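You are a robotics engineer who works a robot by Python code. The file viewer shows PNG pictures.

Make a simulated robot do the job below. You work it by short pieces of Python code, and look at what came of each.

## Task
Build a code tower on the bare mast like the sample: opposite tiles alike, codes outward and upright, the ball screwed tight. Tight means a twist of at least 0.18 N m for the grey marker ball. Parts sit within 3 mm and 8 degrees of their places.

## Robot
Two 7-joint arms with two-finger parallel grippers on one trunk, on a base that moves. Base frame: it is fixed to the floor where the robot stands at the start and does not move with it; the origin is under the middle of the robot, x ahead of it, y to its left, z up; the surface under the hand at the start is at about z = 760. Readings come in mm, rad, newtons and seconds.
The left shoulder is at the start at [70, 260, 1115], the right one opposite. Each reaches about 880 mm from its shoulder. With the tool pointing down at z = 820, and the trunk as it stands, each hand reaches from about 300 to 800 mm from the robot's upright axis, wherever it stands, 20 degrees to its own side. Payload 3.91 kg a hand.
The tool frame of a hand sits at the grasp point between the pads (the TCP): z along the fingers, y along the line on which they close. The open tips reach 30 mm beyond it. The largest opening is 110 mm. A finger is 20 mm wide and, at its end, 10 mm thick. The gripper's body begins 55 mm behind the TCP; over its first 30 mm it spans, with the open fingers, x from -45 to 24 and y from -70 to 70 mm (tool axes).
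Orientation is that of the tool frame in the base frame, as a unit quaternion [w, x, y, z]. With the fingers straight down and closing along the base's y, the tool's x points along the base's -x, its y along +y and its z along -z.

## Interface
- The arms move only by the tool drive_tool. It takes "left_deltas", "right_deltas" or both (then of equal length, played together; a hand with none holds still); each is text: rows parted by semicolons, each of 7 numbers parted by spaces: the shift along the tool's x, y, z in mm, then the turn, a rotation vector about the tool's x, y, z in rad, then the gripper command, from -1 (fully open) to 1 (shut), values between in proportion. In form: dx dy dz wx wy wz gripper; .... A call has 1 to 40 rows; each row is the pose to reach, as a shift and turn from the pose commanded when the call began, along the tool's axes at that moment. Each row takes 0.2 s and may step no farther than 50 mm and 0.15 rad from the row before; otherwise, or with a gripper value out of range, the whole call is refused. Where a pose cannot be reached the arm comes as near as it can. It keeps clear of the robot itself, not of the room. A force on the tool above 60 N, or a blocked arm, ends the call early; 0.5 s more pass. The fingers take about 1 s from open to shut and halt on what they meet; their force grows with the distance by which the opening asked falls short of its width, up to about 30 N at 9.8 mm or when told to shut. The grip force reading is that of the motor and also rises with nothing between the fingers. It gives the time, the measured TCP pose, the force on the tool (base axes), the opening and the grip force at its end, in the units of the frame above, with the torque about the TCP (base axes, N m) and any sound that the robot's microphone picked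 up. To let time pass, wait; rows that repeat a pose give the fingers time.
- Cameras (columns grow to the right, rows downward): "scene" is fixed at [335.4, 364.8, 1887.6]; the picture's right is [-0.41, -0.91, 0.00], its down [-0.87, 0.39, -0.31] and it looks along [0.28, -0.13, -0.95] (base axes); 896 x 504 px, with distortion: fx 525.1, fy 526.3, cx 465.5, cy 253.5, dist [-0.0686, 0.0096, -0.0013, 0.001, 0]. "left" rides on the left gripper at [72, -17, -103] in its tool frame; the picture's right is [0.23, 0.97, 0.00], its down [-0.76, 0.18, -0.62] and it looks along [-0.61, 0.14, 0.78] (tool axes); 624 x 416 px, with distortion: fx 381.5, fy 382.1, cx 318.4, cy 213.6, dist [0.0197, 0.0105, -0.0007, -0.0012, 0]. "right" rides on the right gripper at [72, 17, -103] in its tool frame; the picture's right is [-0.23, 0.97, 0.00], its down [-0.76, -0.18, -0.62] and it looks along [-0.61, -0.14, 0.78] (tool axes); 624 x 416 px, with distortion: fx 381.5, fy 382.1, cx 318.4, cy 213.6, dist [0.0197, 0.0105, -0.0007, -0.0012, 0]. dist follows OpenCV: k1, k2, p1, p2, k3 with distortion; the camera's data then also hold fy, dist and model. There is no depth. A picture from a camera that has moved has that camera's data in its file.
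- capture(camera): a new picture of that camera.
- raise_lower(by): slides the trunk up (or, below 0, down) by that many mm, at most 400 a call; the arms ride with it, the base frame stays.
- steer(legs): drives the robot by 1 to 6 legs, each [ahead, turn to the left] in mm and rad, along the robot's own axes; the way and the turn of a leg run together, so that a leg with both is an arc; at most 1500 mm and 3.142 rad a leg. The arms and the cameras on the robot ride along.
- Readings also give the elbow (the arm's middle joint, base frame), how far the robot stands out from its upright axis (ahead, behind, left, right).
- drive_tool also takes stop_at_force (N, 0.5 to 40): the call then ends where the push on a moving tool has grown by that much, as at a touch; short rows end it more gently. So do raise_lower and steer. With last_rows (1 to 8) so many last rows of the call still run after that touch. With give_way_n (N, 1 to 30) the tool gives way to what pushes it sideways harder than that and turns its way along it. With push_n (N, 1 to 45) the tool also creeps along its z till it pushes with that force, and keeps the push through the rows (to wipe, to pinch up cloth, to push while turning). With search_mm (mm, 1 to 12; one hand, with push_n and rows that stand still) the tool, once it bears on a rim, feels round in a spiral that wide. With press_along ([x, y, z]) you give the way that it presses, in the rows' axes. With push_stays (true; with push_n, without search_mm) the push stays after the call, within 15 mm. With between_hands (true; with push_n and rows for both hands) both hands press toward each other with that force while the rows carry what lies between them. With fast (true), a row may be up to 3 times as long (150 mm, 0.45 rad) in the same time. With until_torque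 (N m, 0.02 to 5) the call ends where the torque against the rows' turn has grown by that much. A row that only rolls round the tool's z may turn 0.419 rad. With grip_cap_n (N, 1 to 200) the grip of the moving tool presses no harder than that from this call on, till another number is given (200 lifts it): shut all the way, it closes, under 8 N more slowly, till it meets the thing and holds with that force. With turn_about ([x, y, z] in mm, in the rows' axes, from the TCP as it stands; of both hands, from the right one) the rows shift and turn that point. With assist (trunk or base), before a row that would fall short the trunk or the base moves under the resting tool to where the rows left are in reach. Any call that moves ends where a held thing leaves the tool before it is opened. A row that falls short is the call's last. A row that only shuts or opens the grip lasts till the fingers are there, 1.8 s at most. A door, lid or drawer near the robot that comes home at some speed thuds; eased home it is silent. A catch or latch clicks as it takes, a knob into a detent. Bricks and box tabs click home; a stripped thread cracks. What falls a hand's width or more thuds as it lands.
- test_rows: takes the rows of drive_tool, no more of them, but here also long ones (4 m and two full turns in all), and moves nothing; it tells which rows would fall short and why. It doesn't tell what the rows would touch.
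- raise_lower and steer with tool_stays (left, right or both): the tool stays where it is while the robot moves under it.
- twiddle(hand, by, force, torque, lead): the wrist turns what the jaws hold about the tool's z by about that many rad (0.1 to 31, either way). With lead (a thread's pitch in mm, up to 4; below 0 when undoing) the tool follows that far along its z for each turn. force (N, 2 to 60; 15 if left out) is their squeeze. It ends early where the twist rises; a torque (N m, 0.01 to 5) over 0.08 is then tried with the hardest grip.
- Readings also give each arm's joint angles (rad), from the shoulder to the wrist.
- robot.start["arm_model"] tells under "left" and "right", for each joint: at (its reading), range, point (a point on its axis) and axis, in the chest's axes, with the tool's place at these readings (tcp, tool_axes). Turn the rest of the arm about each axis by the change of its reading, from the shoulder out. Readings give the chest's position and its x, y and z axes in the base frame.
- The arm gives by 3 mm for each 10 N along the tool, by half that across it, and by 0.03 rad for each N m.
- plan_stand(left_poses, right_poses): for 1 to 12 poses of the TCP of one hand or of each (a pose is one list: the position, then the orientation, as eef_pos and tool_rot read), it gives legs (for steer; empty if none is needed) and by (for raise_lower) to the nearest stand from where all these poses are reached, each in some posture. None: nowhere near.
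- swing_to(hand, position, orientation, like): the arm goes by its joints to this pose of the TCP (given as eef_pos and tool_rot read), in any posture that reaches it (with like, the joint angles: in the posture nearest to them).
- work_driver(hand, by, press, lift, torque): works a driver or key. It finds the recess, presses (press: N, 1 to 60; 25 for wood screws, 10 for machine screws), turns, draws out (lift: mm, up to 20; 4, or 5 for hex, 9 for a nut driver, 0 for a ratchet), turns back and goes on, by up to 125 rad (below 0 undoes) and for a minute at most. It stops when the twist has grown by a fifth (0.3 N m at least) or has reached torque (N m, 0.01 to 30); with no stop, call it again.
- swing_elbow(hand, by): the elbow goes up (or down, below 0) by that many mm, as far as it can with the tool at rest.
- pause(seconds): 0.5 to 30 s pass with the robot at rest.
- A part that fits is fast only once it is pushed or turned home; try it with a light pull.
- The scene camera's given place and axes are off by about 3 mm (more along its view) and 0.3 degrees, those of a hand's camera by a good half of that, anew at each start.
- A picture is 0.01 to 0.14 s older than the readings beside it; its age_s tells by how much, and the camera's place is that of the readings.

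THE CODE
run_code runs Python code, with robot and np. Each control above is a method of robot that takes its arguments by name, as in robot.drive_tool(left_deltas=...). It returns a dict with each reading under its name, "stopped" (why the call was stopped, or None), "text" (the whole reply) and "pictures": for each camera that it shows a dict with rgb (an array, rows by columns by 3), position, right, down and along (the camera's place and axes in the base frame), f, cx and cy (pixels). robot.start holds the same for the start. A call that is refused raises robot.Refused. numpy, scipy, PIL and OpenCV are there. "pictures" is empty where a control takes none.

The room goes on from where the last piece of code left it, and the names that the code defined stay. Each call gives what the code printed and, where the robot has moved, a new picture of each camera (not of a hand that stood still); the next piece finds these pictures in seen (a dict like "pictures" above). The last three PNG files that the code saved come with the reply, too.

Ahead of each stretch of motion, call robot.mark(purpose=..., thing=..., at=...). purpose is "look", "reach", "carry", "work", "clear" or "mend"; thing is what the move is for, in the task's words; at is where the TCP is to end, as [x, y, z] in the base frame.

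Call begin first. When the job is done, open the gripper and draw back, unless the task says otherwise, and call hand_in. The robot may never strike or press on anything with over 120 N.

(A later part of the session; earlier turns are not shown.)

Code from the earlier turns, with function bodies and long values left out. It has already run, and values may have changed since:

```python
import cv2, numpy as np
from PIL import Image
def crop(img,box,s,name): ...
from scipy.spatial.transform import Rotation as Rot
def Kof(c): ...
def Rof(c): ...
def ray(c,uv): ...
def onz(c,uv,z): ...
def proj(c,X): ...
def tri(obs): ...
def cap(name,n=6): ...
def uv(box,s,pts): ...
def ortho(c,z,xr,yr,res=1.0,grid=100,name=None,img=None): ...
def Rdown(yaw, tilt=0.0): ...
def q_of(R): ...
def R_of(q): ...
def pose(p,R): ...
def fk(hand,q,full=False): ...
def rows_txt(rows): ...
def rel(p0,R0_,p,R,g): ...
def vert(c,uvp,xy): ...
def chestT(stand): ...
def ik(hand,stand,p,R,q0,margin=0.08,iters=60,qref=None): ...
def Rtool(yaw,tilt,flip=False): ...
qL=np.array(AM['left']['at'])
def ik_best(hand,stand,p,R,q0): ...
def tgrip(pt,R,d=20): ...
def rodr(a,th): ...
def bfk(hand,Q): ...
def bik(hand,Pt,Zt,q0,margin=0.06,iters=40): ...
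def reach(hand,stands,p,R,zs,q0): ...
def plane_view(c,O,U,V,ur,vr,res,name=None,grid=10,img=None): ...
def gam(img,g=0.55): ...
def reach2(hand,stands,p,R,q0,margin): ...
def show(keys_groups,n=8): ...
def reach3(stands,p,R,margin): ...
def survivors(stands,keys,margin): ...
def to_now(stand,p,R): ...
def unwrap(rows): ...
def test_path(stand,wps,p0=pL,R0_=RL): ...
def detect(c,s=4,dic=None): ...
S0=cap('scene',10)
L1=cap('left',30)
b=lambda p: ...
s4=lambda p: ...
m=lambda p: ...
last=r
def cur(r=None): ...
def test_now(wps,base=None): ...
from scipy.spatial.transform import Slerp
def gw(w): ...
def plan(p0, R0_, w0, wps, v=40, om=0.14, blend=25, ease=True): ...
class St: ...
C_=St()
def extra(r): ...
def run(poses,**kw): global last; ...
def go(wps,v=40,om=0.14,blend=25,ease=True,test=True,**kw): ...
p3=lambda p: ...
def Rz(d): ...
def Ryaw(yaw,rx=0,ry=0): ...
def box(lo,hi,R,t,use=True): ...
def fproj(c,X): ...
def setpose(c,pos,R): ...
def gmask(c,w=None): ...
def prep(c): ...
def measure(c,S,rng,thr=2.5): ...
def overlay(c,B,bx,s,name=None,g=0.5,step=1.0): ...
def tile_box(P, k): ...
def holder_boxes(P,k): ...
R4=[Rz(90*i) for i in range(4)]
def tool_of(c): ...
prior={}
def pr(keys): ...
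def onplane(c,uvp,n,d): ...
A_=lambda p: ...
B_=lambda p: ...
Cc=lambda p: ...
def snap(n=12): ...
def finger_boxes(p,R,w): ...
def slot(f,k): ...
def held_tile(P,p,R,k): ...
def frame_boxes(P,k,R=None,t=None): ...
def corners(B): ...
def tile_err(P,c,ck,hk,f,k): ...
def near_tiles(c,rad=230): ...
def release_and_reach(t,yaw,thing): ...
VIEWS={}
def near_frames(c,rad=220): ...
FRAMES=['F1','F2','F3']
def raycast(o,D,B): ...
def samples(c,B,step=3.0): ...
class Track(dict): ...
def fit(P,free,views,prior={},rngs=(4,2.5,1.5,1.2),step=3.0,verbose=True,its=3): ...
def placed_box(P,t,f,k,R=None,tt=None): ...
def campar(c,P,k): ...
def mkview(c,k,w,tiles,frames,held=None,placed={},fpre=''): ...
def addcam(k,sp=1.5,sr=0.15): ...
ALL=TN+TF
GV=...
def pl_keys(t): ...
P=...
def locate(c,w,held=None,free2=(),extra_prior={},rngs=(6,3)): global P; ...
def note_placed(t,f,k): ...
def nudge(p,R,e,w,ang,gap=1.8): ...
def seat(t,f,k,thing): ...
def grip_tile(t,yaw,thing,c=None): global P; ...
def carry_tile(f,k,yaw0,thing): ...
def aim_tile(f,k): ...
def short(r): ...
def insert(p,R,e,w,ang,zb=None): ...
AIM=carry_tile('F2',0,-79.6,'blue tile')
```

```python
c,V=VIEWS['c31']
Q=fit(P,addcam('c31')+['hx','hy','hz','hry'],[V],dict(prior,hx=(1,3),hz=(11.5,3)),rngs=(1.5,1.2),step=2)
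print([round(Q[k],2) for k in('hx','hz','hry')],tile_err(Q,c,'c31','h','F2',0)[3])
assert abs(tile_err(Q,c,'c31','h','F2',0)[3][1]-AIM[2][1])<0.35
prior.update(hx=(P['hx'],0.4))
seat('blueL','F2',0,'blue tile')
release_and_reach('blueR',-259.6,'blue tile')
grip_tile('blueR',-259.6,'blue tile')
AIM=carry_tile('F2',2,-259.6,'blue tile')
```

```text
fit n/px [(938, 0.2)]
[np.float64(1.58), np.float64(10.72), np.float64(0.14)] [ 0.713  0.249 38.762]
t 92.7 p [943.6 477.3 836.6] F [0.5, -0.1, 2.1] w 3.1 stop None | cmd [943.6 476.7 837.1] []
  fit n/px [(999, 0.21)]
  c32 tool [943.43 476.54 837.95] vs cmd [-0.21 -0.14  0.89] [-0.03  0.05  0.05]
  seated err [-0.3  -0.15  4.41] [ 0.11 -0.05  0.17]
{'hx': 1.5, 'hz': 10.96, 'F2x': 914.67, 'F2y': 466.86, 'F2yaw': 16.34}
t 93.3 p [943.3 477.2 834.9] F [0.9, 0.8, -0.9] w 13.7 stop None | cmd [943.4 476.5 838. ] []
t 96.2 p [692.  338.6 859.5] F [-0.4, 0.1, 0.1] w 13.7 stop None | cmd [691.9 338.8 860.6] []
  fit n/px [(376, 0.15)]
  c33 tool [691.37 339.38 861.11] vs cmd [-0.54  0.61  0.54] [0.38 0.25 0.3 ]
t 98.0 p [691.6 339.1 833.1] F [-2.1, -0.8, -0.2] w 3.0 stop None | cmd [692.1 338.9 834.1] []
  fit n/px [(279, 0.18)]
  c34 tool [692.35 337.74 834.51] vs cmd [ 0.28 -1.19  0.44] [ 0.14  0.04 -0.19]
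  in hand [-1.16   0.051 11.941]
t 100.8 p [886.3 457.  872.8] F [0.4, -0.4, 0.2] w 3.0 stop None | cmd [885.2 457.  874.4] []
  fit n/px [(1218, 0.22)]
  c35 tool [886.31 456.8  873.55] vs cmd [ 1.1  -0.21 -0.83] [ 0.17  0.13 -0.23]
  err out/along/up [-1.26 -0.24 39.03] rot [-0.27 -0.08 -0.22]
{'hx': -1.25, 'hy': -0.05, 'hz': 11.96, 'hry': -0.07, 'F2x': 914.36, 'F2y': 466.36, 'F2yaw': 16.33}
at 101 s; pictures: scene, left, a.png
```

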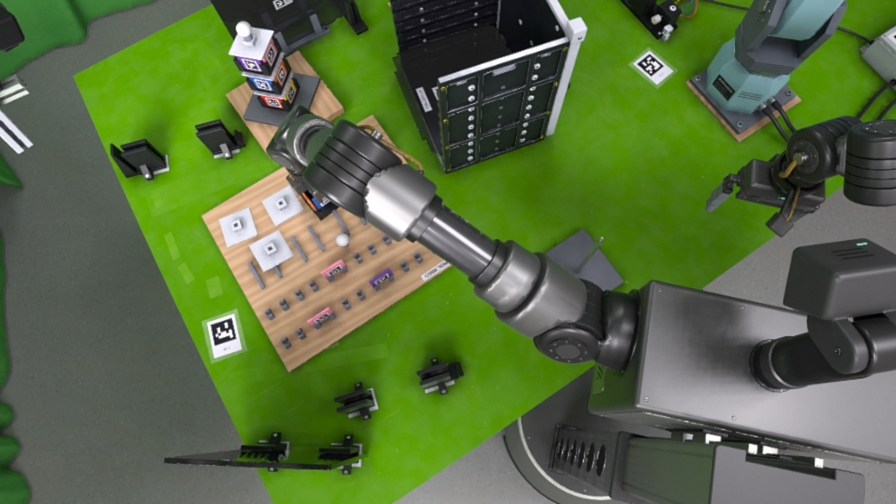

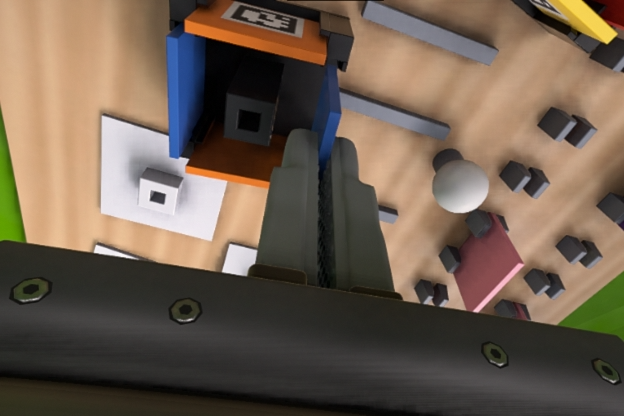

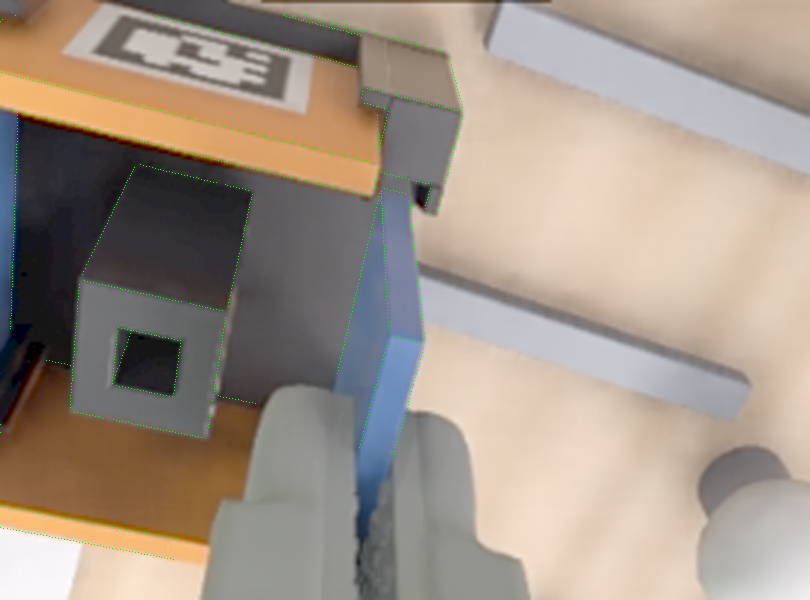

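```python
seat('blueR','F2',2,'blue tile')
release_and_reach('purR',-259.6,'purple tile')
grip_tile('purR',-259.6,'purple tile')
AIM=carry_tile('F3',2,-259.6,'purple tile')
print(last['left_joint angles'],last['left_elbow'])
```

```text
t 103.2 p [885.8 456.5 836.5] F [0.1, -0.2, 0.0] w 3.0 stop None | cmd [885.2 456.2 838. ] []
  fit n/px [(1251, 0.18)]
  c36 tool [884.96 456.56 837.91] vs cmd [-0.2   0.34 -0.06] [-0.07 -0.03 -0.06]
  seated err [-0.12 -0.31  3.52] [-0.19 -0.06 -0.37]
{'hx': -1.11, 'hz': 11.81, 'F2x': 914.17, 'F2y': 466.26, 'F2yaw': 16.55}
t 104.0 p [886.1 456.6 836.4] F [0.1, 0.0, -0.2] w 13.8 stop None | cmd [885.  456.6 837.9] []
t 106.3 p [778.4 278.3 860.8] F [-0.6, -0.3, 0.3] w 13.8 stop None | cmd [779.1 278.6 860.6] []
  fit n/px [(978, 0.22)]
  c37 tool [778.72 277.73 861.91] vs cmd [-0.33 -0.88  1.34] [-0.25 -0.14  0.13]
t 108.0 p [779.4 278.1 832.5] F [0.1, 0.1, 0.0] w 2.8 stop None | cmd [779.1 278.5 834.1] []
  fit n/px [(823, 0.24)]
  c38 tool [779.23 278.41 833.11] vs cmd [ 0.12 -0.06 -0.96] [0.01 0.2  0.04]
  in hand [-0.284 -0.302 10.535]
t 110.6 p [945.7 330.2 871.6] F [0.6, 0.1, 0.6] w 2.8 stop None | cmd [945.2 330.4 873. ] []
  fit n/px [(1347, 0.23)]
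  c39 tool [944.64 330.35 873.21] vs cmd [-0.61 -0.04  0.24] [-0.06  0.1   0.06]
  err out/along/up [ 1.11 -0.62 40.08] rot [-0.14 -0.11  0.23]
{'hx': -0.53, 'hy': -0.12, 'hz': 10.55, 'hry': -0.13, 'F3x': 971.68, 'F3y': 347.48, 'F3yaw': 32.31}
[-0.698, 2.218, -0.325, 1.358, -0.49, 0.674, -1.59] [716.8, 312.0, 1261.8]
at 111 s; pictures: scene, left, a.png
```

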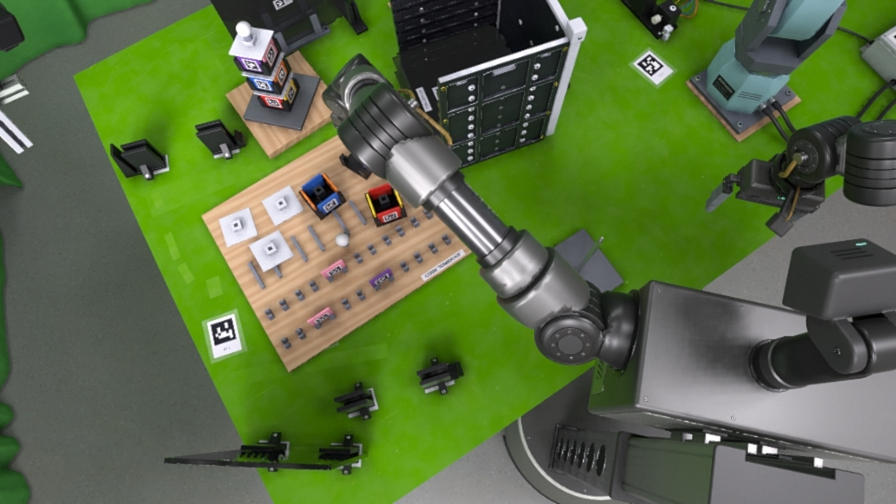

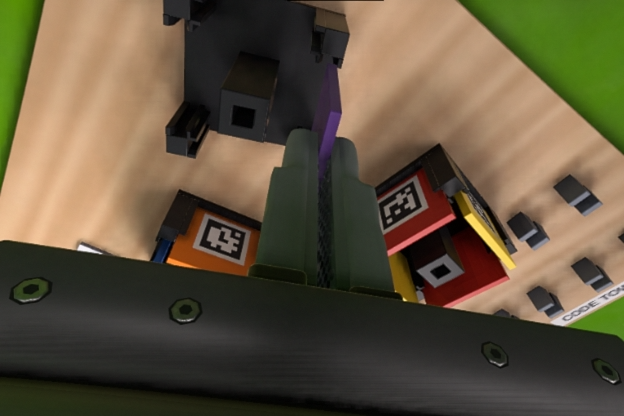

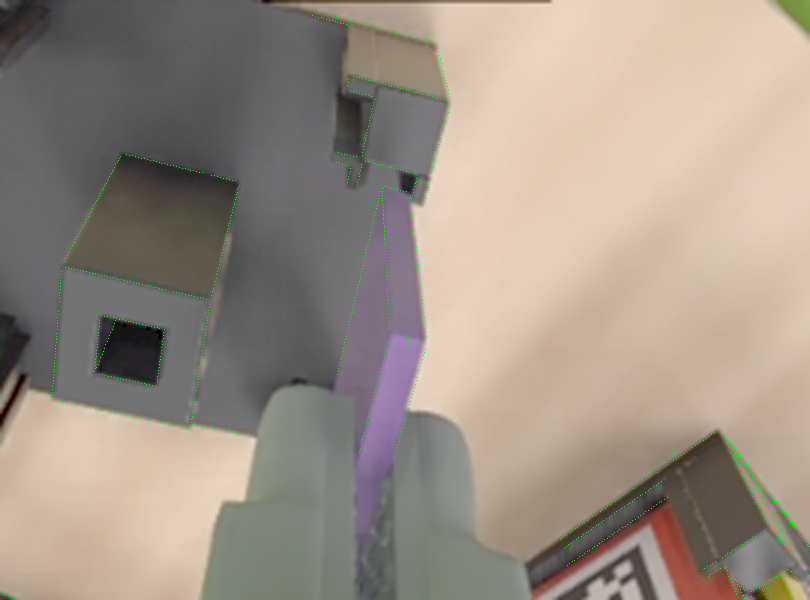

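```python
def arm_pts(r=None):
    r=r or last
    _,_,pts,_=fk('left',r['left_joint angles'],True)
    return np.array(r['chest position'])+pts@np.array(r['chest axes'])
print(arm_pts()[3:].round(0))
seat('purR','F3',2,'purple tile')
release_and_reach('pinkM',-259.6,'pink tile')
grip_tile('pinkM',-259.6,'pink tile')
AIM=carry_tile('F3',3,-259.6,'pink tile')
print(arm_pts()[3:].round(0),last['left_joint angles'])
```

```text
[[ 718.  314. 1265.]
 [ 905.  306. 1124.]
 [ 946.  332. 1063.]
 [ 946.  332. 1008.]]
t 113.0 p [947.2 330.8 835.9] F [0.8, -0.1, 0.3] w 2.8 stop None | cmd [945.9 330.4 836.6] []
  fit n/px [(1349, 0.24)]
  c40 tool [946.18 331.06 837.75] vs cmd [0.26 0.65 1.19] [-0.    0.06  0.07]
  seated err [-0.37 -0.4   4.71] [-0.17 -0.17  0.22]
{'hx': -0.34, 'hz': 10.47, 'F3x': 971.9, 'F3y': 347.4, 'F3yaw': 32.25}
t 113.5 p [946.5 331.2 835.4] F [-0.4, 0.1, -0.3] w 13.9 stop None | cmd [946.2 331.1 837.8] []
t 116.3 p [739.  499.9 858.1] F [0.4, 0.2, 1.9] w 13.9 stop None | cmd [738.5 499.6 860.6] []
  fit n/px [(336, 0.2)]
  c41 tool [739.43 499.94 859.41] vs cmd [ 0.93  0.32 -1.16] [-0.08 -0.06 -0.2 ]
t 118.0 p [737.7 500.9 832.4] F [-0.8, 0.0, 0.4] w 2.9 stop None | cmd [738.4 499.7 834.1] []
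  fit n/px [(256, 0.18)]
  c42 tool [739.11 499.7  833.49] vs cmd [ 0.69  0.03 -0.58] [-0.01  0.1  -0.19]
  in hand [-0.16   0.061 10.917]
t 122.5 p [988.1 322.  871.9] F [0.9, -0.3, 0.6] w 2.9 stop None | cmd [988.6 321.2 873.4] []
  fit n/px [(1168, 0.21)]
  c43 tool [987.83 320.25 874.24] vs cmd [-0.77 -0.97  0.88] [-0.33  0.29 -0.16]
  err out/along/up [ 0.61 -1.69 40.6 ] rot [-0.42 -0.12 -0.34]
{'hx': -0.08, 'hy': -0.15, 'hz': 11.07, 'hry': -0.0, 'F3x': 971.92, 'F3y': 347.49, 'F3yaw': 32.43}
[[ 741.  301. 1222.]
 [ 951.  285. 1120.]
 [ 989.  322. 1063.]
 [ 989.  321. 1008.]] [-0.911, 2.178, -0.003, 1.077, -0.749, 0.756, -0.218]
at 123 s; pictures: scene, left, a.png
```

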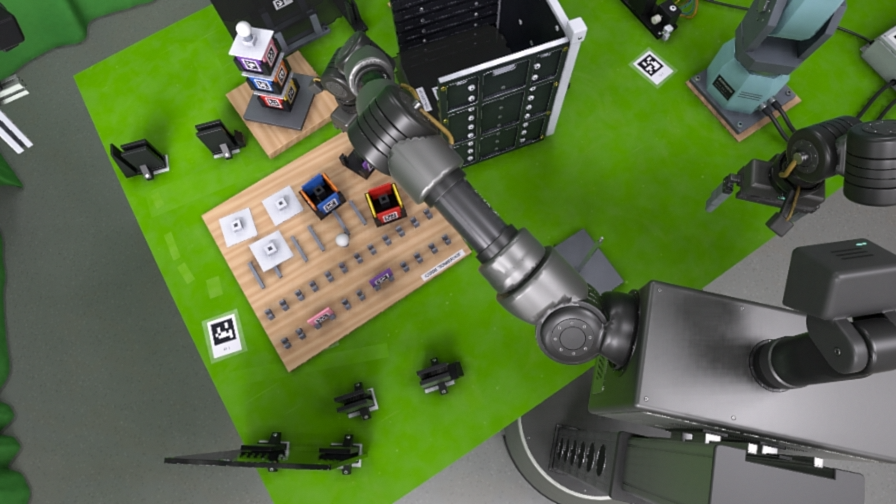

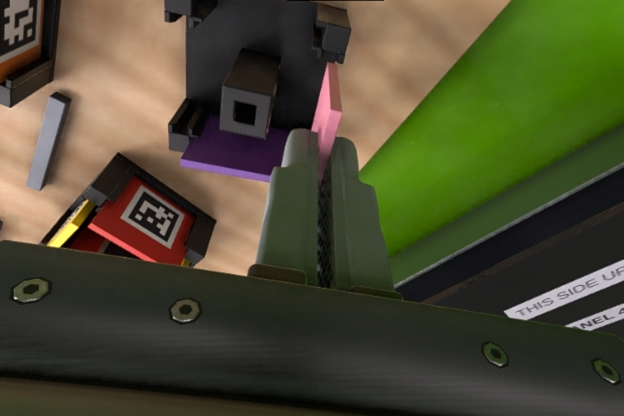

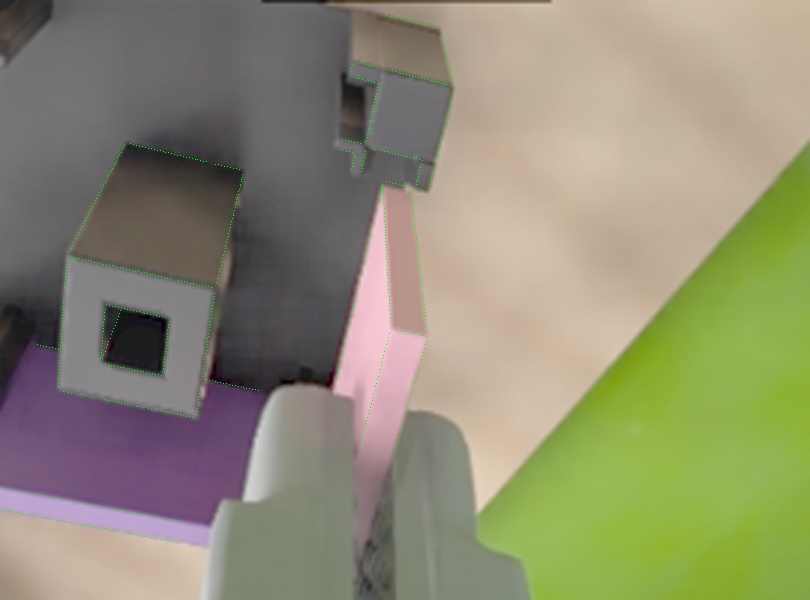

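```python
seat('pinkM','F3',3,'pink tile')
release_and_reach('pinkN',-79.6,'pink tile')
grip_tile('pinkN',-79.6,'pink tile')
AIM=carry_tile('F3',1,-79.6,'pink tile')
```

```text
t 125.2 p [988.5 322.3 836.1] F [-0.8, 0.2, 1.5] w 2.9 stop None | cmd [988.9 321.7 837.1] []
  fit n/px [(1110, 0.25)]
  c44 tool [988.45 321.61 837.46] vs cmd [-0.48 -0.06  0.38] [-0.03 -0.03  0.27]
  seated err [ 0.13 -0.51  3.78] [-0.41 -0.17 -0.02]
{'hx': -0.05, 'hz': 11.1, 'F3x': 971.78, 'F3y': 347.75, 'F3yaw': 32.58}
t 126.1 p [988.8 322.4 835.7] F [0.7, 0.3, 0.5] w 14.0 stop None | cmd [988.5 321.6 837.5] []
t 129.8 p [651.4 561.1 857.9] F [0.2, -0.1, -0.5] w 14.0 stop None | cmd [651.4 559.8 860.6] []
  fit n/px [(147, 0.17)]
  c45 tool [652.02 560.64 858.85] vs cmd [ 0.67  0.86 -1.73] [ 0.06 -0.56 -0.19]
t 131.3 p [652.3 560.1 832.3] F [0.7, -0.9, 0.2] w 3.1 stop None | cmd [651.4 559.7 834.1] []
  fit n/px [(99, 0.12)]
  c46 tool [651.85 559.15 833.03] vs cmd [ 0.48 -0.59 -1.05] [-0.02  0.04  0.11]
  in hand [ 0.725 -0.371 10.455]
t 134.7 p [954.6 374.7 873. ] F [-0.1, -0.3, 0.4] w 3.1 stop None | cmd [954.6 373.3 872.9] []
  fit n/px [(1928, 0.21)]
  c47 tool [953.99 373.76 873.06] vs cmd [-0.61  0.48  0.17] [-0.08  0.07  0.44]
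  err out/along/up [ 0.54  0.48 40.01] rot [-0.04  0.03  0.52]
{'hx': 0.67, 'hy': -0.21, 'hz': 10.47, 'hry': 0.14, 'F3x': 971.77, 'F3y': 348.03, 'F3yaw': 32.5}
at 135 s; pictures: scene, left, a.png
```

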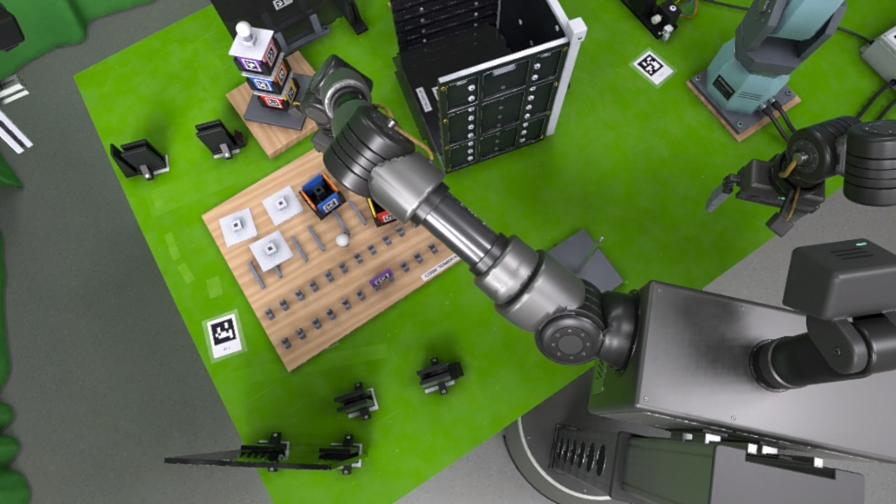

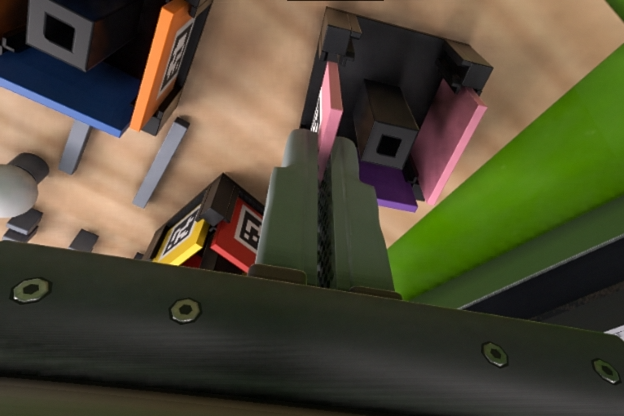

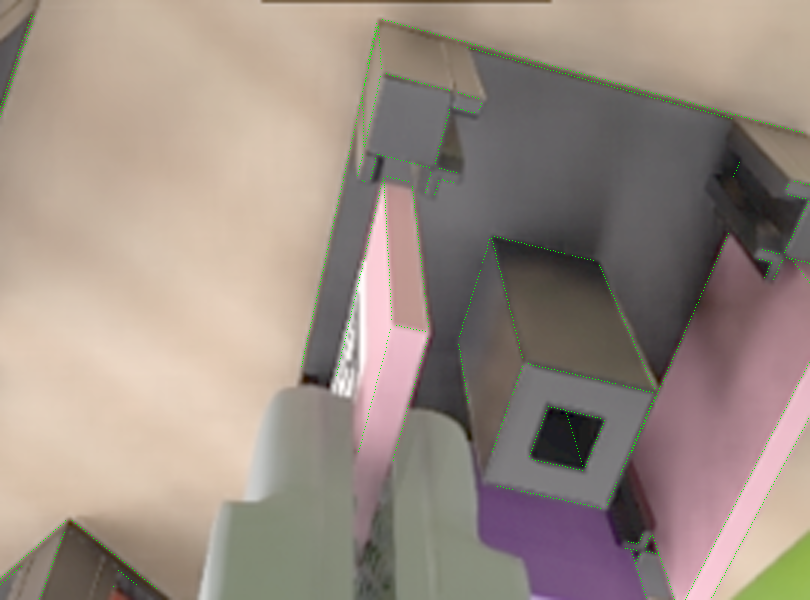

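```python
seat('pinkN','F3',1,'pink tile')
release_and_reach('purM',-79.6,'purple tile')
grip_tile('purM',-79.6,'purple tile')
AIM=carry_tile('F3',0,-79.6,'purple tile')
```

```text
t 137.6 p [955.4 375.2 836.4] F [0.0, 0.7, 1.8] w 3.1 stop stopped in row 10 (left hand): the force on the tool changed by as much as was asked; the commanded pose now lies on the row's line, as far along as the tool got | cmd [954.7 373.6 836.5] ["stopped in row 10 (left hand): the force on the tool changed by as much as was asked; the commanded pose now lies on the row's line, as far along as the tool got"]
Traceback (most recent call last):
  File "code55", line 2, in <module>
    seat('pinkN','F3',1,'pink tile')
    ~~~~^^^^^^^^^^^^^^^^^^^^^^^^^^^^
  File "code46", line 6, in seat
    assert not r['stopped'],'stopped'
           ^^^^^^^^^^^^^^^^
AssertionError: stopped
at 138 s; pictures: scene, left
```

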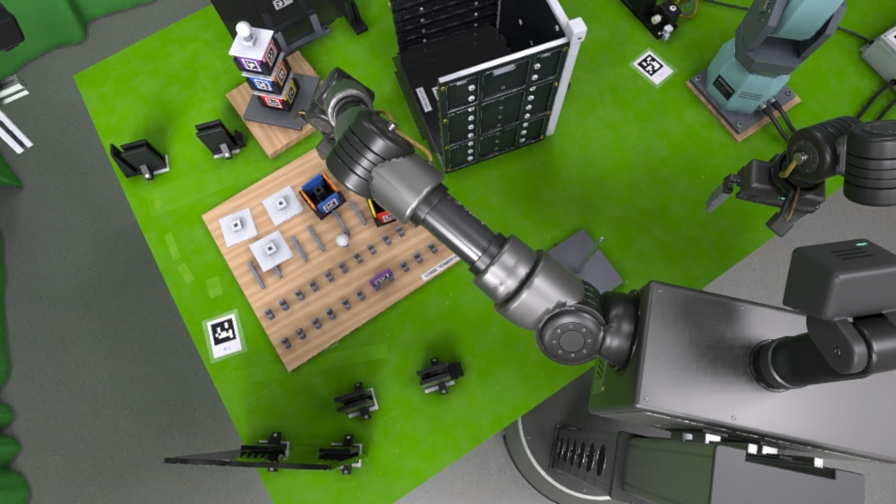

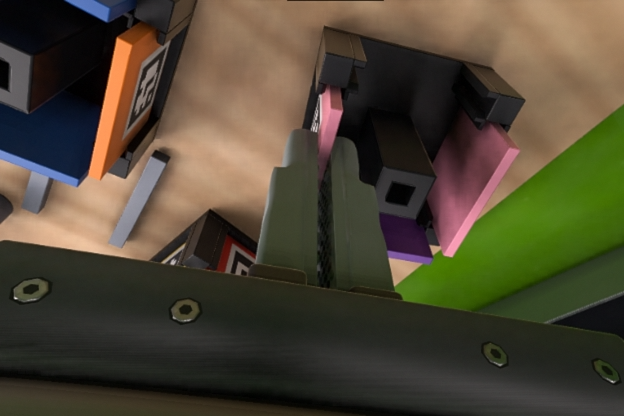

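```python
def check_seated(t,f,k):
    c=snap(8);ck,V,p,R=locate(c,3,'h',['hx','hz'])
    p,R,bot,e,w=tile_err(P,c,ck,'h',f,k);print('  seated err',e.round(2),w.round(2));pr(['hx','hz',f+'x',f+'y',f+'yaw'])
    assert e[2]<5.2
    C_.p=p;note_placed(t,f,k)
def seat(t,f,k,thing):
    p,R,e,w,ang=AIM
    robot.mark(purpose='carry',thing=thing,at=(p-[0,0,e[2]-3.5]).tolist())
    insert(p,R,e,w*[1,1,0.6],ang,zb=P['tb'])
    check_seated(t,f,k)
check_seated('pinkN','F3',1)
release_and_reach('purM',-79.6,'purple tile')
grip_tile('purM',-79.6,'purple tile')
AIM=carry_tile('F3',0,-79.6,'purple tile')
```

```text
fit n/px [(1872, 0.25)]
  c48 tool [954.93 373.63 837.57] vs cmd [0.24 0.06 1.09] [-0.11 -0.09 -0.17]
  seated err [-0.3  -0.3   4.52] [-0.06  0.17 -0.  ]
{'hx': 0.68, 'hz': 10.47, 'F3x': 971.71, 'F3y': 348.08, 'F3yaw': 32.54}
t 138.1 p [955.7 373.9 835.8] F [-0.7, 0.4, -0.2] w 13.7 stop None | cmd [954.9 373.6 837.6] []
t 141.2 p [678.4 413.3 859.7] F [0.8, -0.5, 0.5] w 13.7 stop None | cmd [678.4 412.4 860.6] []
  fit n/px [(148, 0.2)]
  c49 tool [679.51 413.88 860.12] vs cmd [ 1.12  1.44 -0.46] [ 0.04 -0.15 -0.26]
t 143.1 p [677.5 412.3 832.4] F [-0.5, -0.9, 0.1] w 2.9 stop None | cmd [678.4 412.4 834.1] []
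  fit n/px [(82, 0.23)]
  c50 tool [678.17 412.77 835.43] vs cmd [-0.24  0.35  1.36] [ 0.02 -0.11 -0.25]
  in hand [-0.424  0.071 12.86 ]
t 148.8 p [999.1 363.  872.7] F [-0.9, 0.9, 0.0] w 2.9 stop None | cmd [997.9 364.3 875.3] []
  fit n/px [(1682, 0.21)]
  c51 tool [996.81 362.59 873.13] vs cmd [-1.05 -1.67 -2.17] [ 0.37 -0.07  0.1 ]
  err out/along/up [-1.73 -1.01 37.9 ] rot [ 0.07 -0.25  0.02]
{'hx': -0.31, 'hy': 0.02, 'hz': 12.66, 'hry': 0.2, 'F3x': 971.68, 'F3y': 348.23, 'F3yaw': 32.61}
at 149 s; pictures: scene, left, a.png
```

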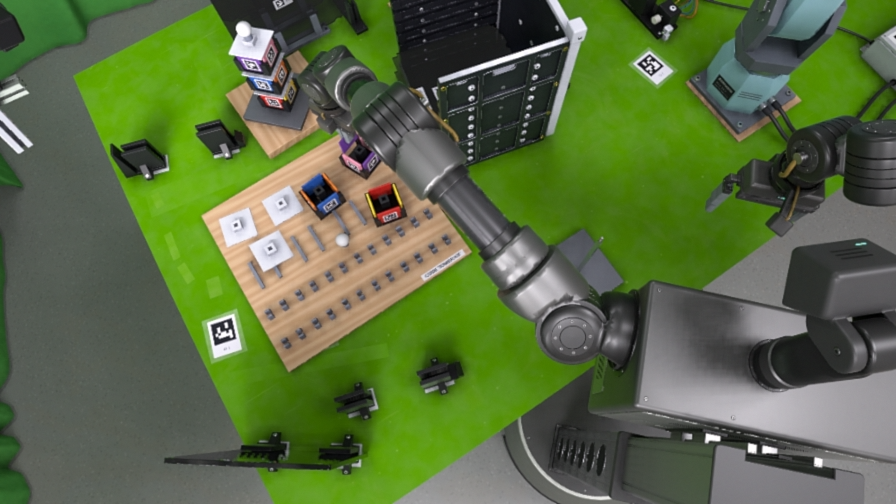

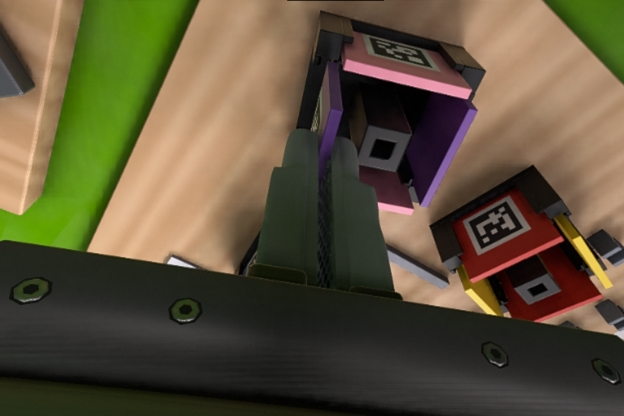

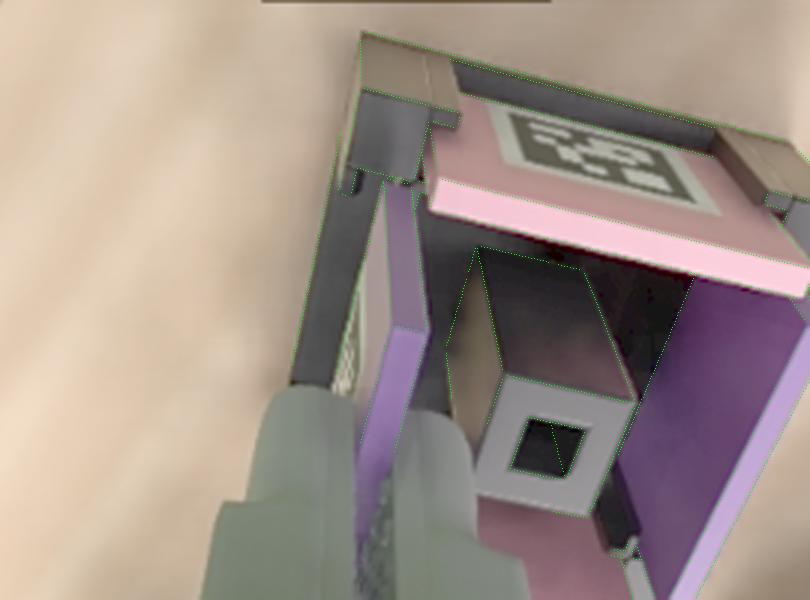

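```python
c,V=VIEWS['c51']
prior.update(hx=(0,2),hz=(11.8,1.0))
P=fit(P,addcam('c51')+['hx','hy','hz','hry'],[V],prior,rngs=(1.5,1.2),step=2)
p,R,bot,e,w=tile_err(P,c,'c51','h','F3',0);print([round(P[k],2) for k in('hx','hz','hry')],e)
assert abs(e[1]-AIM[2][1])<0.6
AIM=(p,R,e,w,slot('F3',0)[1]);prior.update(hx=(P['hx'],0.4),hz=(P['hz'],0.4))
seat('purM','F3',0,'purple tile')
```

```text
fit n/px [(1688, 0.22)]
[np.float64(0.49), np.float64(11.18), np.float64(0.11)] [-1.553 -1.745 39.37 ]
Traceback (most recent call last):
  File "code57", line 6, in <module>
    assert abs(e[1]-AIM[2][1])<0.6
           ^^^^^^^^^^^^^^^^^^^^^^^
AssertionError
at 149 s; pictures: none, as the robot has not moved
```

```python
e=e+[0,0.1,0]
AIM=(p,R,e,w,slot('F3',0)[1]);prior.update(hx=(P['hx'],0.4),hz=(P['hz'],0.4))
seat('purM','F3',0,'purple tile')
```

```text
t 151.1 p [997.9 365.4 837.1] F [0.1, -0.1, -0.7] w 2.9 stop None | cmd [997.2 364.8 837.5] []
  fit n/px [(1539, 0.24)]
  c52 tool [997.13 365.23 838.19] vs cmd [-0.11  0.43  0.7 ] [-0.05  0.17 -0.1 ]
  seated err [-0.07  0.72  4.67] [ 0.22 -0.09  0.12]
{'hx': 0.35, 'hz': 10.95, 'F3x': 971.76, 'F3y': 348.17, 'F3yaw': 32.4}
at 151 s; pictures: scene, left
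```

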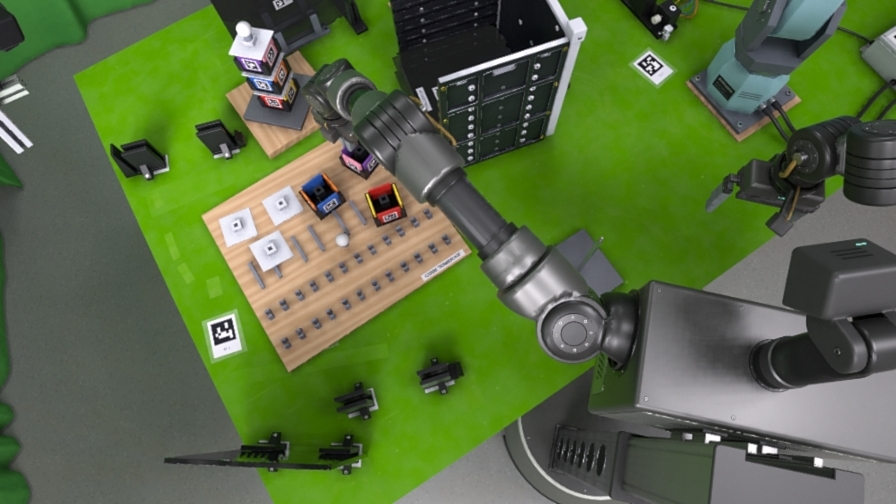

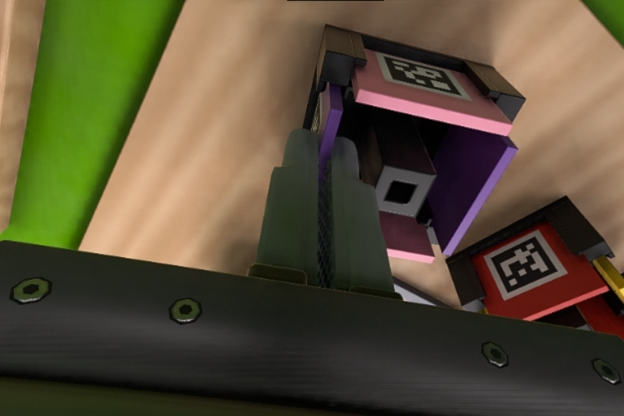

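```python
def lid_boxes(P,k,R=None,t=None):
    if R is None: R=Ryaw(P[k+'yaw'],P.get(k+'rx',0),P.get(k+'ry',0));t=np.array([P[k+'x'],P[k+'y'],P['z0']+P.get(k+'dz',0)])
    A,S,hh=P['LA'],P['LS'],P['Lh']
    o=[]
    for Q in R4:
        o.append(box((hh,-hh,0),(A,A,P['Lt']),R@Q,t));o.append(box((hh,-hh,P['Lt']),(S,S,P['LH']),R@Q,t))
    return o
P.update(LA=37.,LS=10.,Lh=4.35,Lt=2.,LH=16.)
cl=lambda p:uv((310,175),7,[p])[0]
c1=campar(L1,P,'c1')
for k,pts,z in (('L1',[(680,583),(1028,645),(877,880),(551,827)],775),('L2',[(78,538),(457,557),(402,810),(48,785)],775),('L3',[(520,198),(953,247),(857,567),(461,510)],779)):
    X=onz(c1,[cl(p) for p in pts],z);m=X.mean(0);d=X[1]-X[0]
    P[k+'x'],P[k+'y'],P[k+'yaw']=m[0],m[1],np.degrees(np.arctan2(d[1],d[0]))-90;print(k,m,P[k+'yaw'],np.linalg.norm(d))
P.update(L3dz=4.,L3rx=0.,L3ry=3.)
LIDS=['L1','L2','L3']
def with_lids(V,lids=LIDS):
    lids=list(lids)
    def v(P):
        c,B=V(P)
        for l in lids: B=B+lid_boxes(P,l)
        return c,B
    return v
VS=mkview(S0,'cs',None,ALL,FRAMES)
LV=[with_lids(V) for V in [GV[1],GV[2],VS]+[VIEWS[k][1] for k in('c17','c21','c23','c24','c27','c31','c35','c36')]]
lk=[l+a for l in LIDS for a in('x','y','yaw')]+['L3dz','L3rx','L3ry']
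P=fit(P,addcam('cs',4,0.35),[VS],prior,rngs=(3,2))
P=fit(P,lk+['LH'],LV[:3],prior,rngs=(5,3,2))
P=fit(P,lk+['LH'],LV,prior,rngs=(6,4,2.5))
P=fit(P,lk+['LA','LS','Lh','Lt','LH'],LV,prior,rngs=(2,1.5,1.2))
pr(lk+['LA','LS','Lh','Lt','LH'])
a=overlay(*LV[5](P),(0,0,320,220),2.5,None,0.9);b_=overlay(*LV[9](P),(80,90,280,290),2.75,None,0.9)
Image.fromarray(np.hstack([a,b_])).save('a.png');overlay(*LV[0](P),(310,175,470,305),6,'b.png',0.9);
```

```text
L1 [933.2   672.407 775.   ] -0.35910950570824696 73.18810459874506
L2 [940.829 560.785 775.   ] 9.198856336790811 73.20273589573902
L3 [845.267 618.417 779.   ] 5.2065650878878955 76.68304733922169
  fit n/px [(522, 0.29)]
  fit n/px [(1352, 0.39), (1355, 0.39), (730, 0.25)]
  fit n/px [(1356, 0.42), (1364, 0.43), (731, 0.31), (613, 0.45), (820, 0.45), (1104, 0.71), (998, 0.78), (1095, 0.82), (583, 1.32), (1025, 0.76), (958, 0.8)]
  fit n/px [(1249, 0.36), (1263, 0.35), (679, 0.26), (590, 0.24), (800, 0.37), (849, 0.47), (735, 0.45), (887, 0.63), (349, 0.54), (829, 0.55), (714, 0.53)]
{'L1x': 932.62, 'L1y': 671.81, 'L1yaw': 0.65, 'L2x': 940.52, 'L2y': 559.62, 'L2yaw': 9.02, 'L3x': 843.63, 'L3y': 616.66, 'L3yaw': 9.97, 'L3dz': 6.27, 'L3rx': 8.71, 'L3ry': -0.06, 'LA': 36.93, 'LS': 10.96, 'Lh': 4.3, 'Lt': 2.81, 'LH': 14.72}
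at 151 s; pictures: a.png, b.png
```

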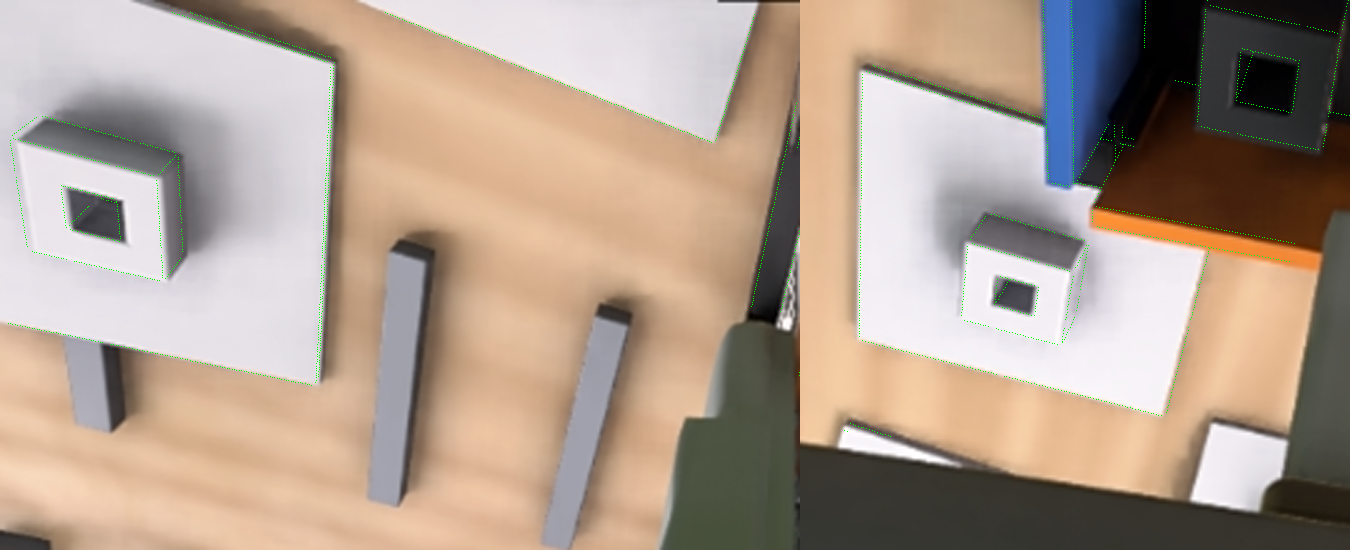

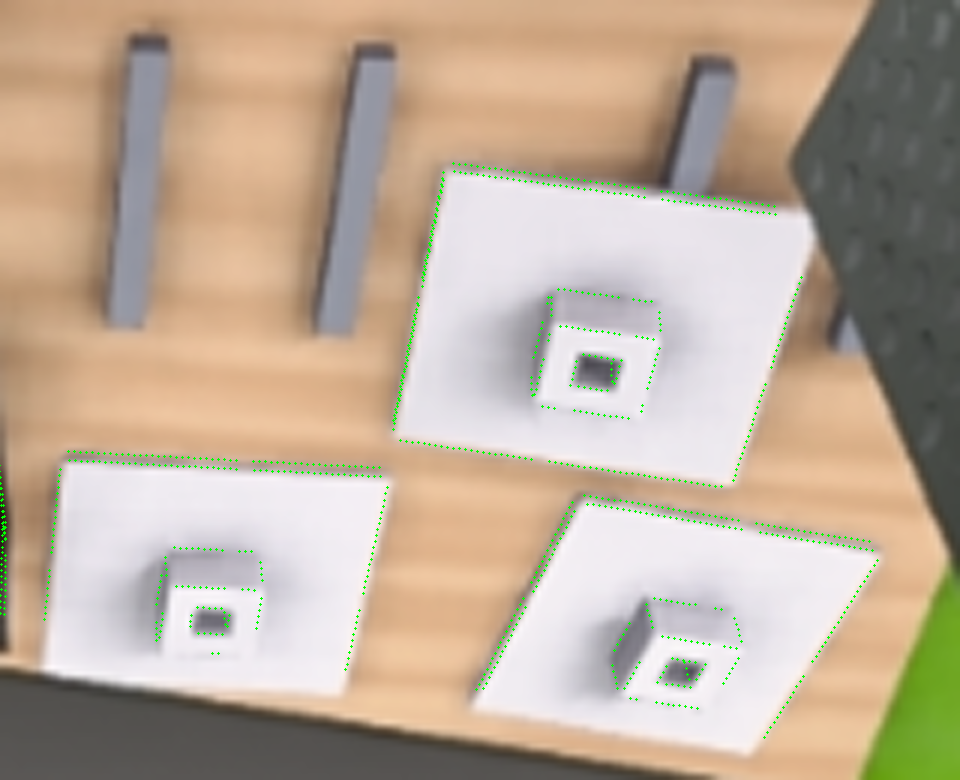

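```python
TH_=46.
def gpose(top,yaw,kind,Rpart=None):
    # TCP for a part whose hole's top centre is at top; hand tilted, camera on top
    R=Rtool(yaw,TH_,True);off=Rz(yaw)@np.array([-13.6,0,11.0] if kind=='F' else [-14.6,0,17.5])
    if Rpart is not None: R=Rpart@R;off=Rpart@off
    return np.array(top,float)+off,R
MAST=np.array([524.,13.5]);MY=9.3-90
T={}
for f,yw in(('F1',-92.7),('F2',-73.5),('F3',-57.6)):
    T[f]=gpose((P[f+'x'],P[f+'y'],827),yw,'F');T[f+'h']=gpose((P[f+'x'],P[f+'y'],910),yw,'F')
for l in LIDS: T[l]=gpose((P[l+'x'],P[l+'y'],788),P[l+'yaw'],'L')
for z in(822,890,960,1010,1060): T['M%d'%z]=gpose((*MAST,z),MY,'F')
T['ball']=((795,460,815),Rdown(0));T['B']=((*MAST,1015),Rdown(0));T['Bh']=((*MAST,1060),Rdown(0))
xyhz=[(x,y,h,1115) for x in range(-80,101,20) for y in range(260,521,20) for h in range(-95,-44,5) if np.hypot(x-312,y-675)>345]
s=xyhz;res={}
for m in (0.1,0.15,0.2,0.25,0.3,0.35,0.4):
    s=survivors(s,['M960','B','F3','L1','L2','M1010','M1060','Bh','M890','M822','F1','F2','F3h','L3','ball'],m)
    for r in s: res[tuple(int(a) for a in r[:3])]=m
    if not len(s): break
best=sorted(res.items(),key=lambda kv:-kv[1]);print(len(res),best[:50])
for k,v in best[:3]: print(k,[ (kk,ik_best('left',k+(1115,),*T[kk],np.r_[qL[:6],0])[0].round(2).tolist()) for kk in('F3','L1','M960')])
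print(proj(S0,[(20,420,0),(20,700,0),(-250,420,0),(200,650,0)]))
```

```text
62 [((-20, 440, -85), 0.2), ((-20, 480, -90), 0.2), ((-20, 520, -95), 0.2), ((0, 480, -90), 0.2), ((0, 500, -95), 0.2), ((0, 520, -95), 0.2), ((-20, 380, -75), 0.15), ((-20, 400, -80), 0.15), ((-20, 420, -80), 0.15), ((-20, 460, -90), 0.15), ((-20, 460, -85), 0.15), ((-20, 480, -85), 0.15), ((-20, 500, -95), 0.15), ((-20, 500, -90), 0.15), ((-20, 520, -90), 0.15), ((0, 420, -80), 0.15), ((0, 440, -85), 0.15), ((0, 460, -90), 0.15), ((0, 460, -85), 0.15), ((0, 480, -95), 0.15), ((0, 480, -85), 0.15), ((0, 500, -90), 0.15), ((0, 520, -90), 0.15), ((20, 460, -85), 0.15), ((20, 480, -90), 0.15), ((20, 480, -85), 0.15), ((-40, 400, -75), 0.1), ((-40, 440, -80), 0.1), ((-40, 460, -80), 0.1), ((-40, 480, -85), 0.1), ((-40, 500, -85), 0.1), ((-20, 320, -65), 0.1), ((-20, 340, -70), 0.1), ((-20, 360, -75), 0.1), ((-20, 360, -70), 0.1), ((-20, 380, -80), 0.1), ((-20, 400, -75), 0.1), ((-20, 420, -85), 0.1), ((-20, 440, -80), 0.1), ((-20, 460, -80), 0.1), ((-20, 500, -85), 0.1), ((0, 360, -70), 0.1), ((0, 380, -75), 0.1), ((0, 400, -80), 0.1), ((0, 400, -75), 0.1), ((0, 420, -85), 0.1), ((0, 440, -95), 0.1), ((0, 440, -90), 0.1), ((0, 440, -80), 0.1), ((0, 460, -95), 0.1)]
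(-20, 440, -85) [('F3', [1.72, 1.86, -2.23, 0.67, -0.33, 0.7, -1.72]), ('L1', [1.7, 2.37, -2.02, 1.0, -0.43, -0.04, -1.38]), ('M960', [0.28, 1.75, -0.25, 2.3, -0.89, -0.39, -0.89])]
(-20, 480, -90) [('F3', [1.75, 1.9, -2.21, 0.61, -0.39, 0.7, -1.77]), ('L1', [1.66, 2.43, -2.06, 1.03, -0.39, -0.05, -1.3]), ('M960', [0.39, 1.83, -0.44, 2.24, -0.78, -0.38, -0.9])]
(-20, 520, -95) [('F3', [1.8, 1.92, -2.23, 0.5, -0.43, 0.73, -1.8]), ('L1', [1.62, 2.47, -2.09, 1.04, -0.36, -0.06, -1.22]), ('M960', [0.54, 1.85, -0.62, 2.18, -0.76, -0.36, -0.92])]
[[489.515 518.947]
 [411.424 556.354]
 [524.972 600.831]
 [404.279 496.14 ]]
at 151 s; pictures: none, as the robot has not moved
```

```python
s=xyhz;res={}
for m in (0.15,0.2,0.25,0.3,0.35,0.4):
    s=survivors(s,['M960','F3','L1','L2','M1010','M1060','M890','M822','F1','F2','F3h','L3'],m)
    for r in s: res[tuple(int(a) for a in r[:3])]=m
    if not len(s): break
best=sorted(res.items(),key=lambda kv:-kv[1]);print(len(res),best[:40])
def up(pr_,dz): return (pr_[0]+[0,0,dz],pr_[1])
def mid(a,b,z): return (np.r_[(a[0][:2]+b[0][:2])/2,z],Slerp([0,1],Rot.from_matrix([a[1],b[1]]))(0.5).as_matrix())
for stand in [(0,420,-72,1115),(20,440,-75,1115),(0,460,-80,1115),(20,400,-68,1115)]:
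    print(stand)
    base=cur()
    def tp(wps):
        c,Rc=chestT(stand);c0=np.array(last['chest position']);R0c=np.array(last['chest axes']).T
        return test_now([(c0+R0c@Rc.T@(p-c),R0c@Rc.T@R) for p,R in wps])[:170]
    st0=(np.array([760,400,950.]),Rdown(-250))
    for a,zl in(('F1','M822'),('F3','M960'),('L1','M890'),('L3','M822')):
        print('  ',a,tp([st0,up(T[a],80),T[a],up(T[a],80),mid(T[a],T['M1060'],1030),T['M1060'],T['M1010'],T['M960'],T[zl]]))
```

```text
279 [((-40, 400, -65), 0.4), ((-40, 420, -70), 0.4), ((-40, 420, -65), 0.4), ((-40, 440, -70), 0.4), ((-40, 460, -70), 0.4), ((-40, 500, -75), 0.4), ((-40, 520, -75), 0.4), ((-20, 440, -70), 0.4), ((-20, 460, -70), 0.4), ((-20, 480, -75), 0.4), ((-20, 500, -80), 0.4), ((-20, 500, -75), 0.4), ((-20, 500, -55), 0.4), ((-20, 520, -85), 0.4), ((-20, 520, -80), 0.4), ((-20, 520, -75), 0.4), ((0, 400, -45), 0.4), ((0, 420, -45), 0.4), ((0, 440, -45), 0.4), ((0, 460, -50), 0.4), ((0, 460, -45), 0.4), ((0, 480, -75), 0.4), ((0, 480, -50), 0.4), ((0, 500, -80), 0.4), ((0, 500, -75), 0.4), ((0, 500, -55), 0.4), ((0, 500, -50), 0.4), ((0, 520, -85), 0.4), ((0, 520, -80), 0.4), ((0, 520, -55), 0.4), ((0, 520, -50), 0.4), ((20, 400, -45), 0.4), ((20, 420, -45), 0.4), ((20, 440, -45), 0.4), ((20, 460, -50), 0.4), ((20, 460, -45), 0.4), ((20, 480, -50), 0.4), ((20, 480, -45), 0.4), ((40, 400, -45), 0.4), ((40, 420, -45), 0.4)]
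(0, 420, -72, 1115)
   F1 every row is in reach
   F3 every row is in reach
   L1 every row is in reach
   L3 every row is in reach
(20, 440, -75, 1115)
   F1 every row is in reach
   F3 every row is in reach
   L1 every row is in reach
   L3 every row is in reach
(0, 460, -80, 1115)
   F1 every row is in reach
   F3 every row is in reach
   L1 every row is in reach
   L3 every row is in reach
(20, 400, -68, 1115)
   F1 every row is in reach
   F3 every row is in reach
   L1 every row is in reach
   L3 every row is in reach
at 151 s; pictures: scene
```

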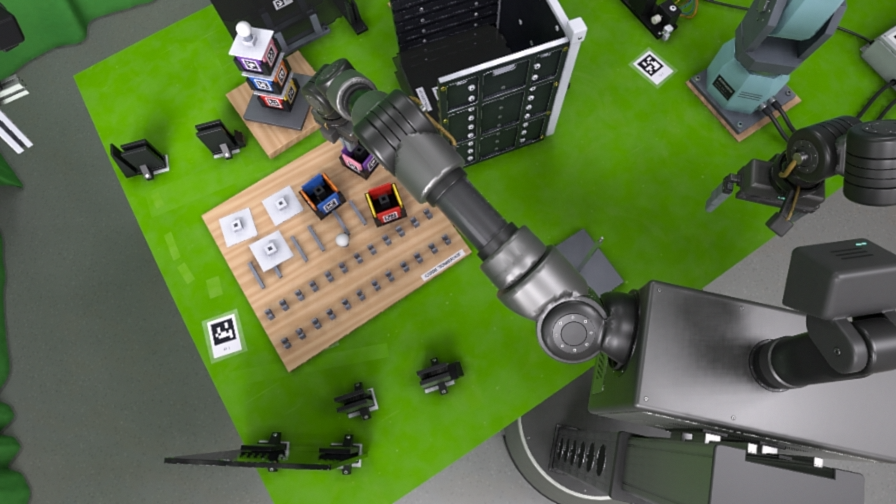

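```python
S3=cap('scene',8)
crop(gam(S3['rgb'],0.55),(155,420,385,490),6.5,'a.png')
crop(gam(S3['rgb'],0.55),(305,425,385,485),14,'b.png')
print(res.get((0,440,-70)),res.get((20,420,-70)),res.get((20,400,-65)),res.get((20,380,-65)),res.get((40,360,-65)),res.get((0,400,-65)),res.get((0,360,-65)),res.get((20,340,-60)),res.get((0,340,-60)))
```

```text
0.35 0.25 0.25 0.2 None 0.3 0.2 0.15 0.2
at 151 s; pictures: a.png, b.png
```

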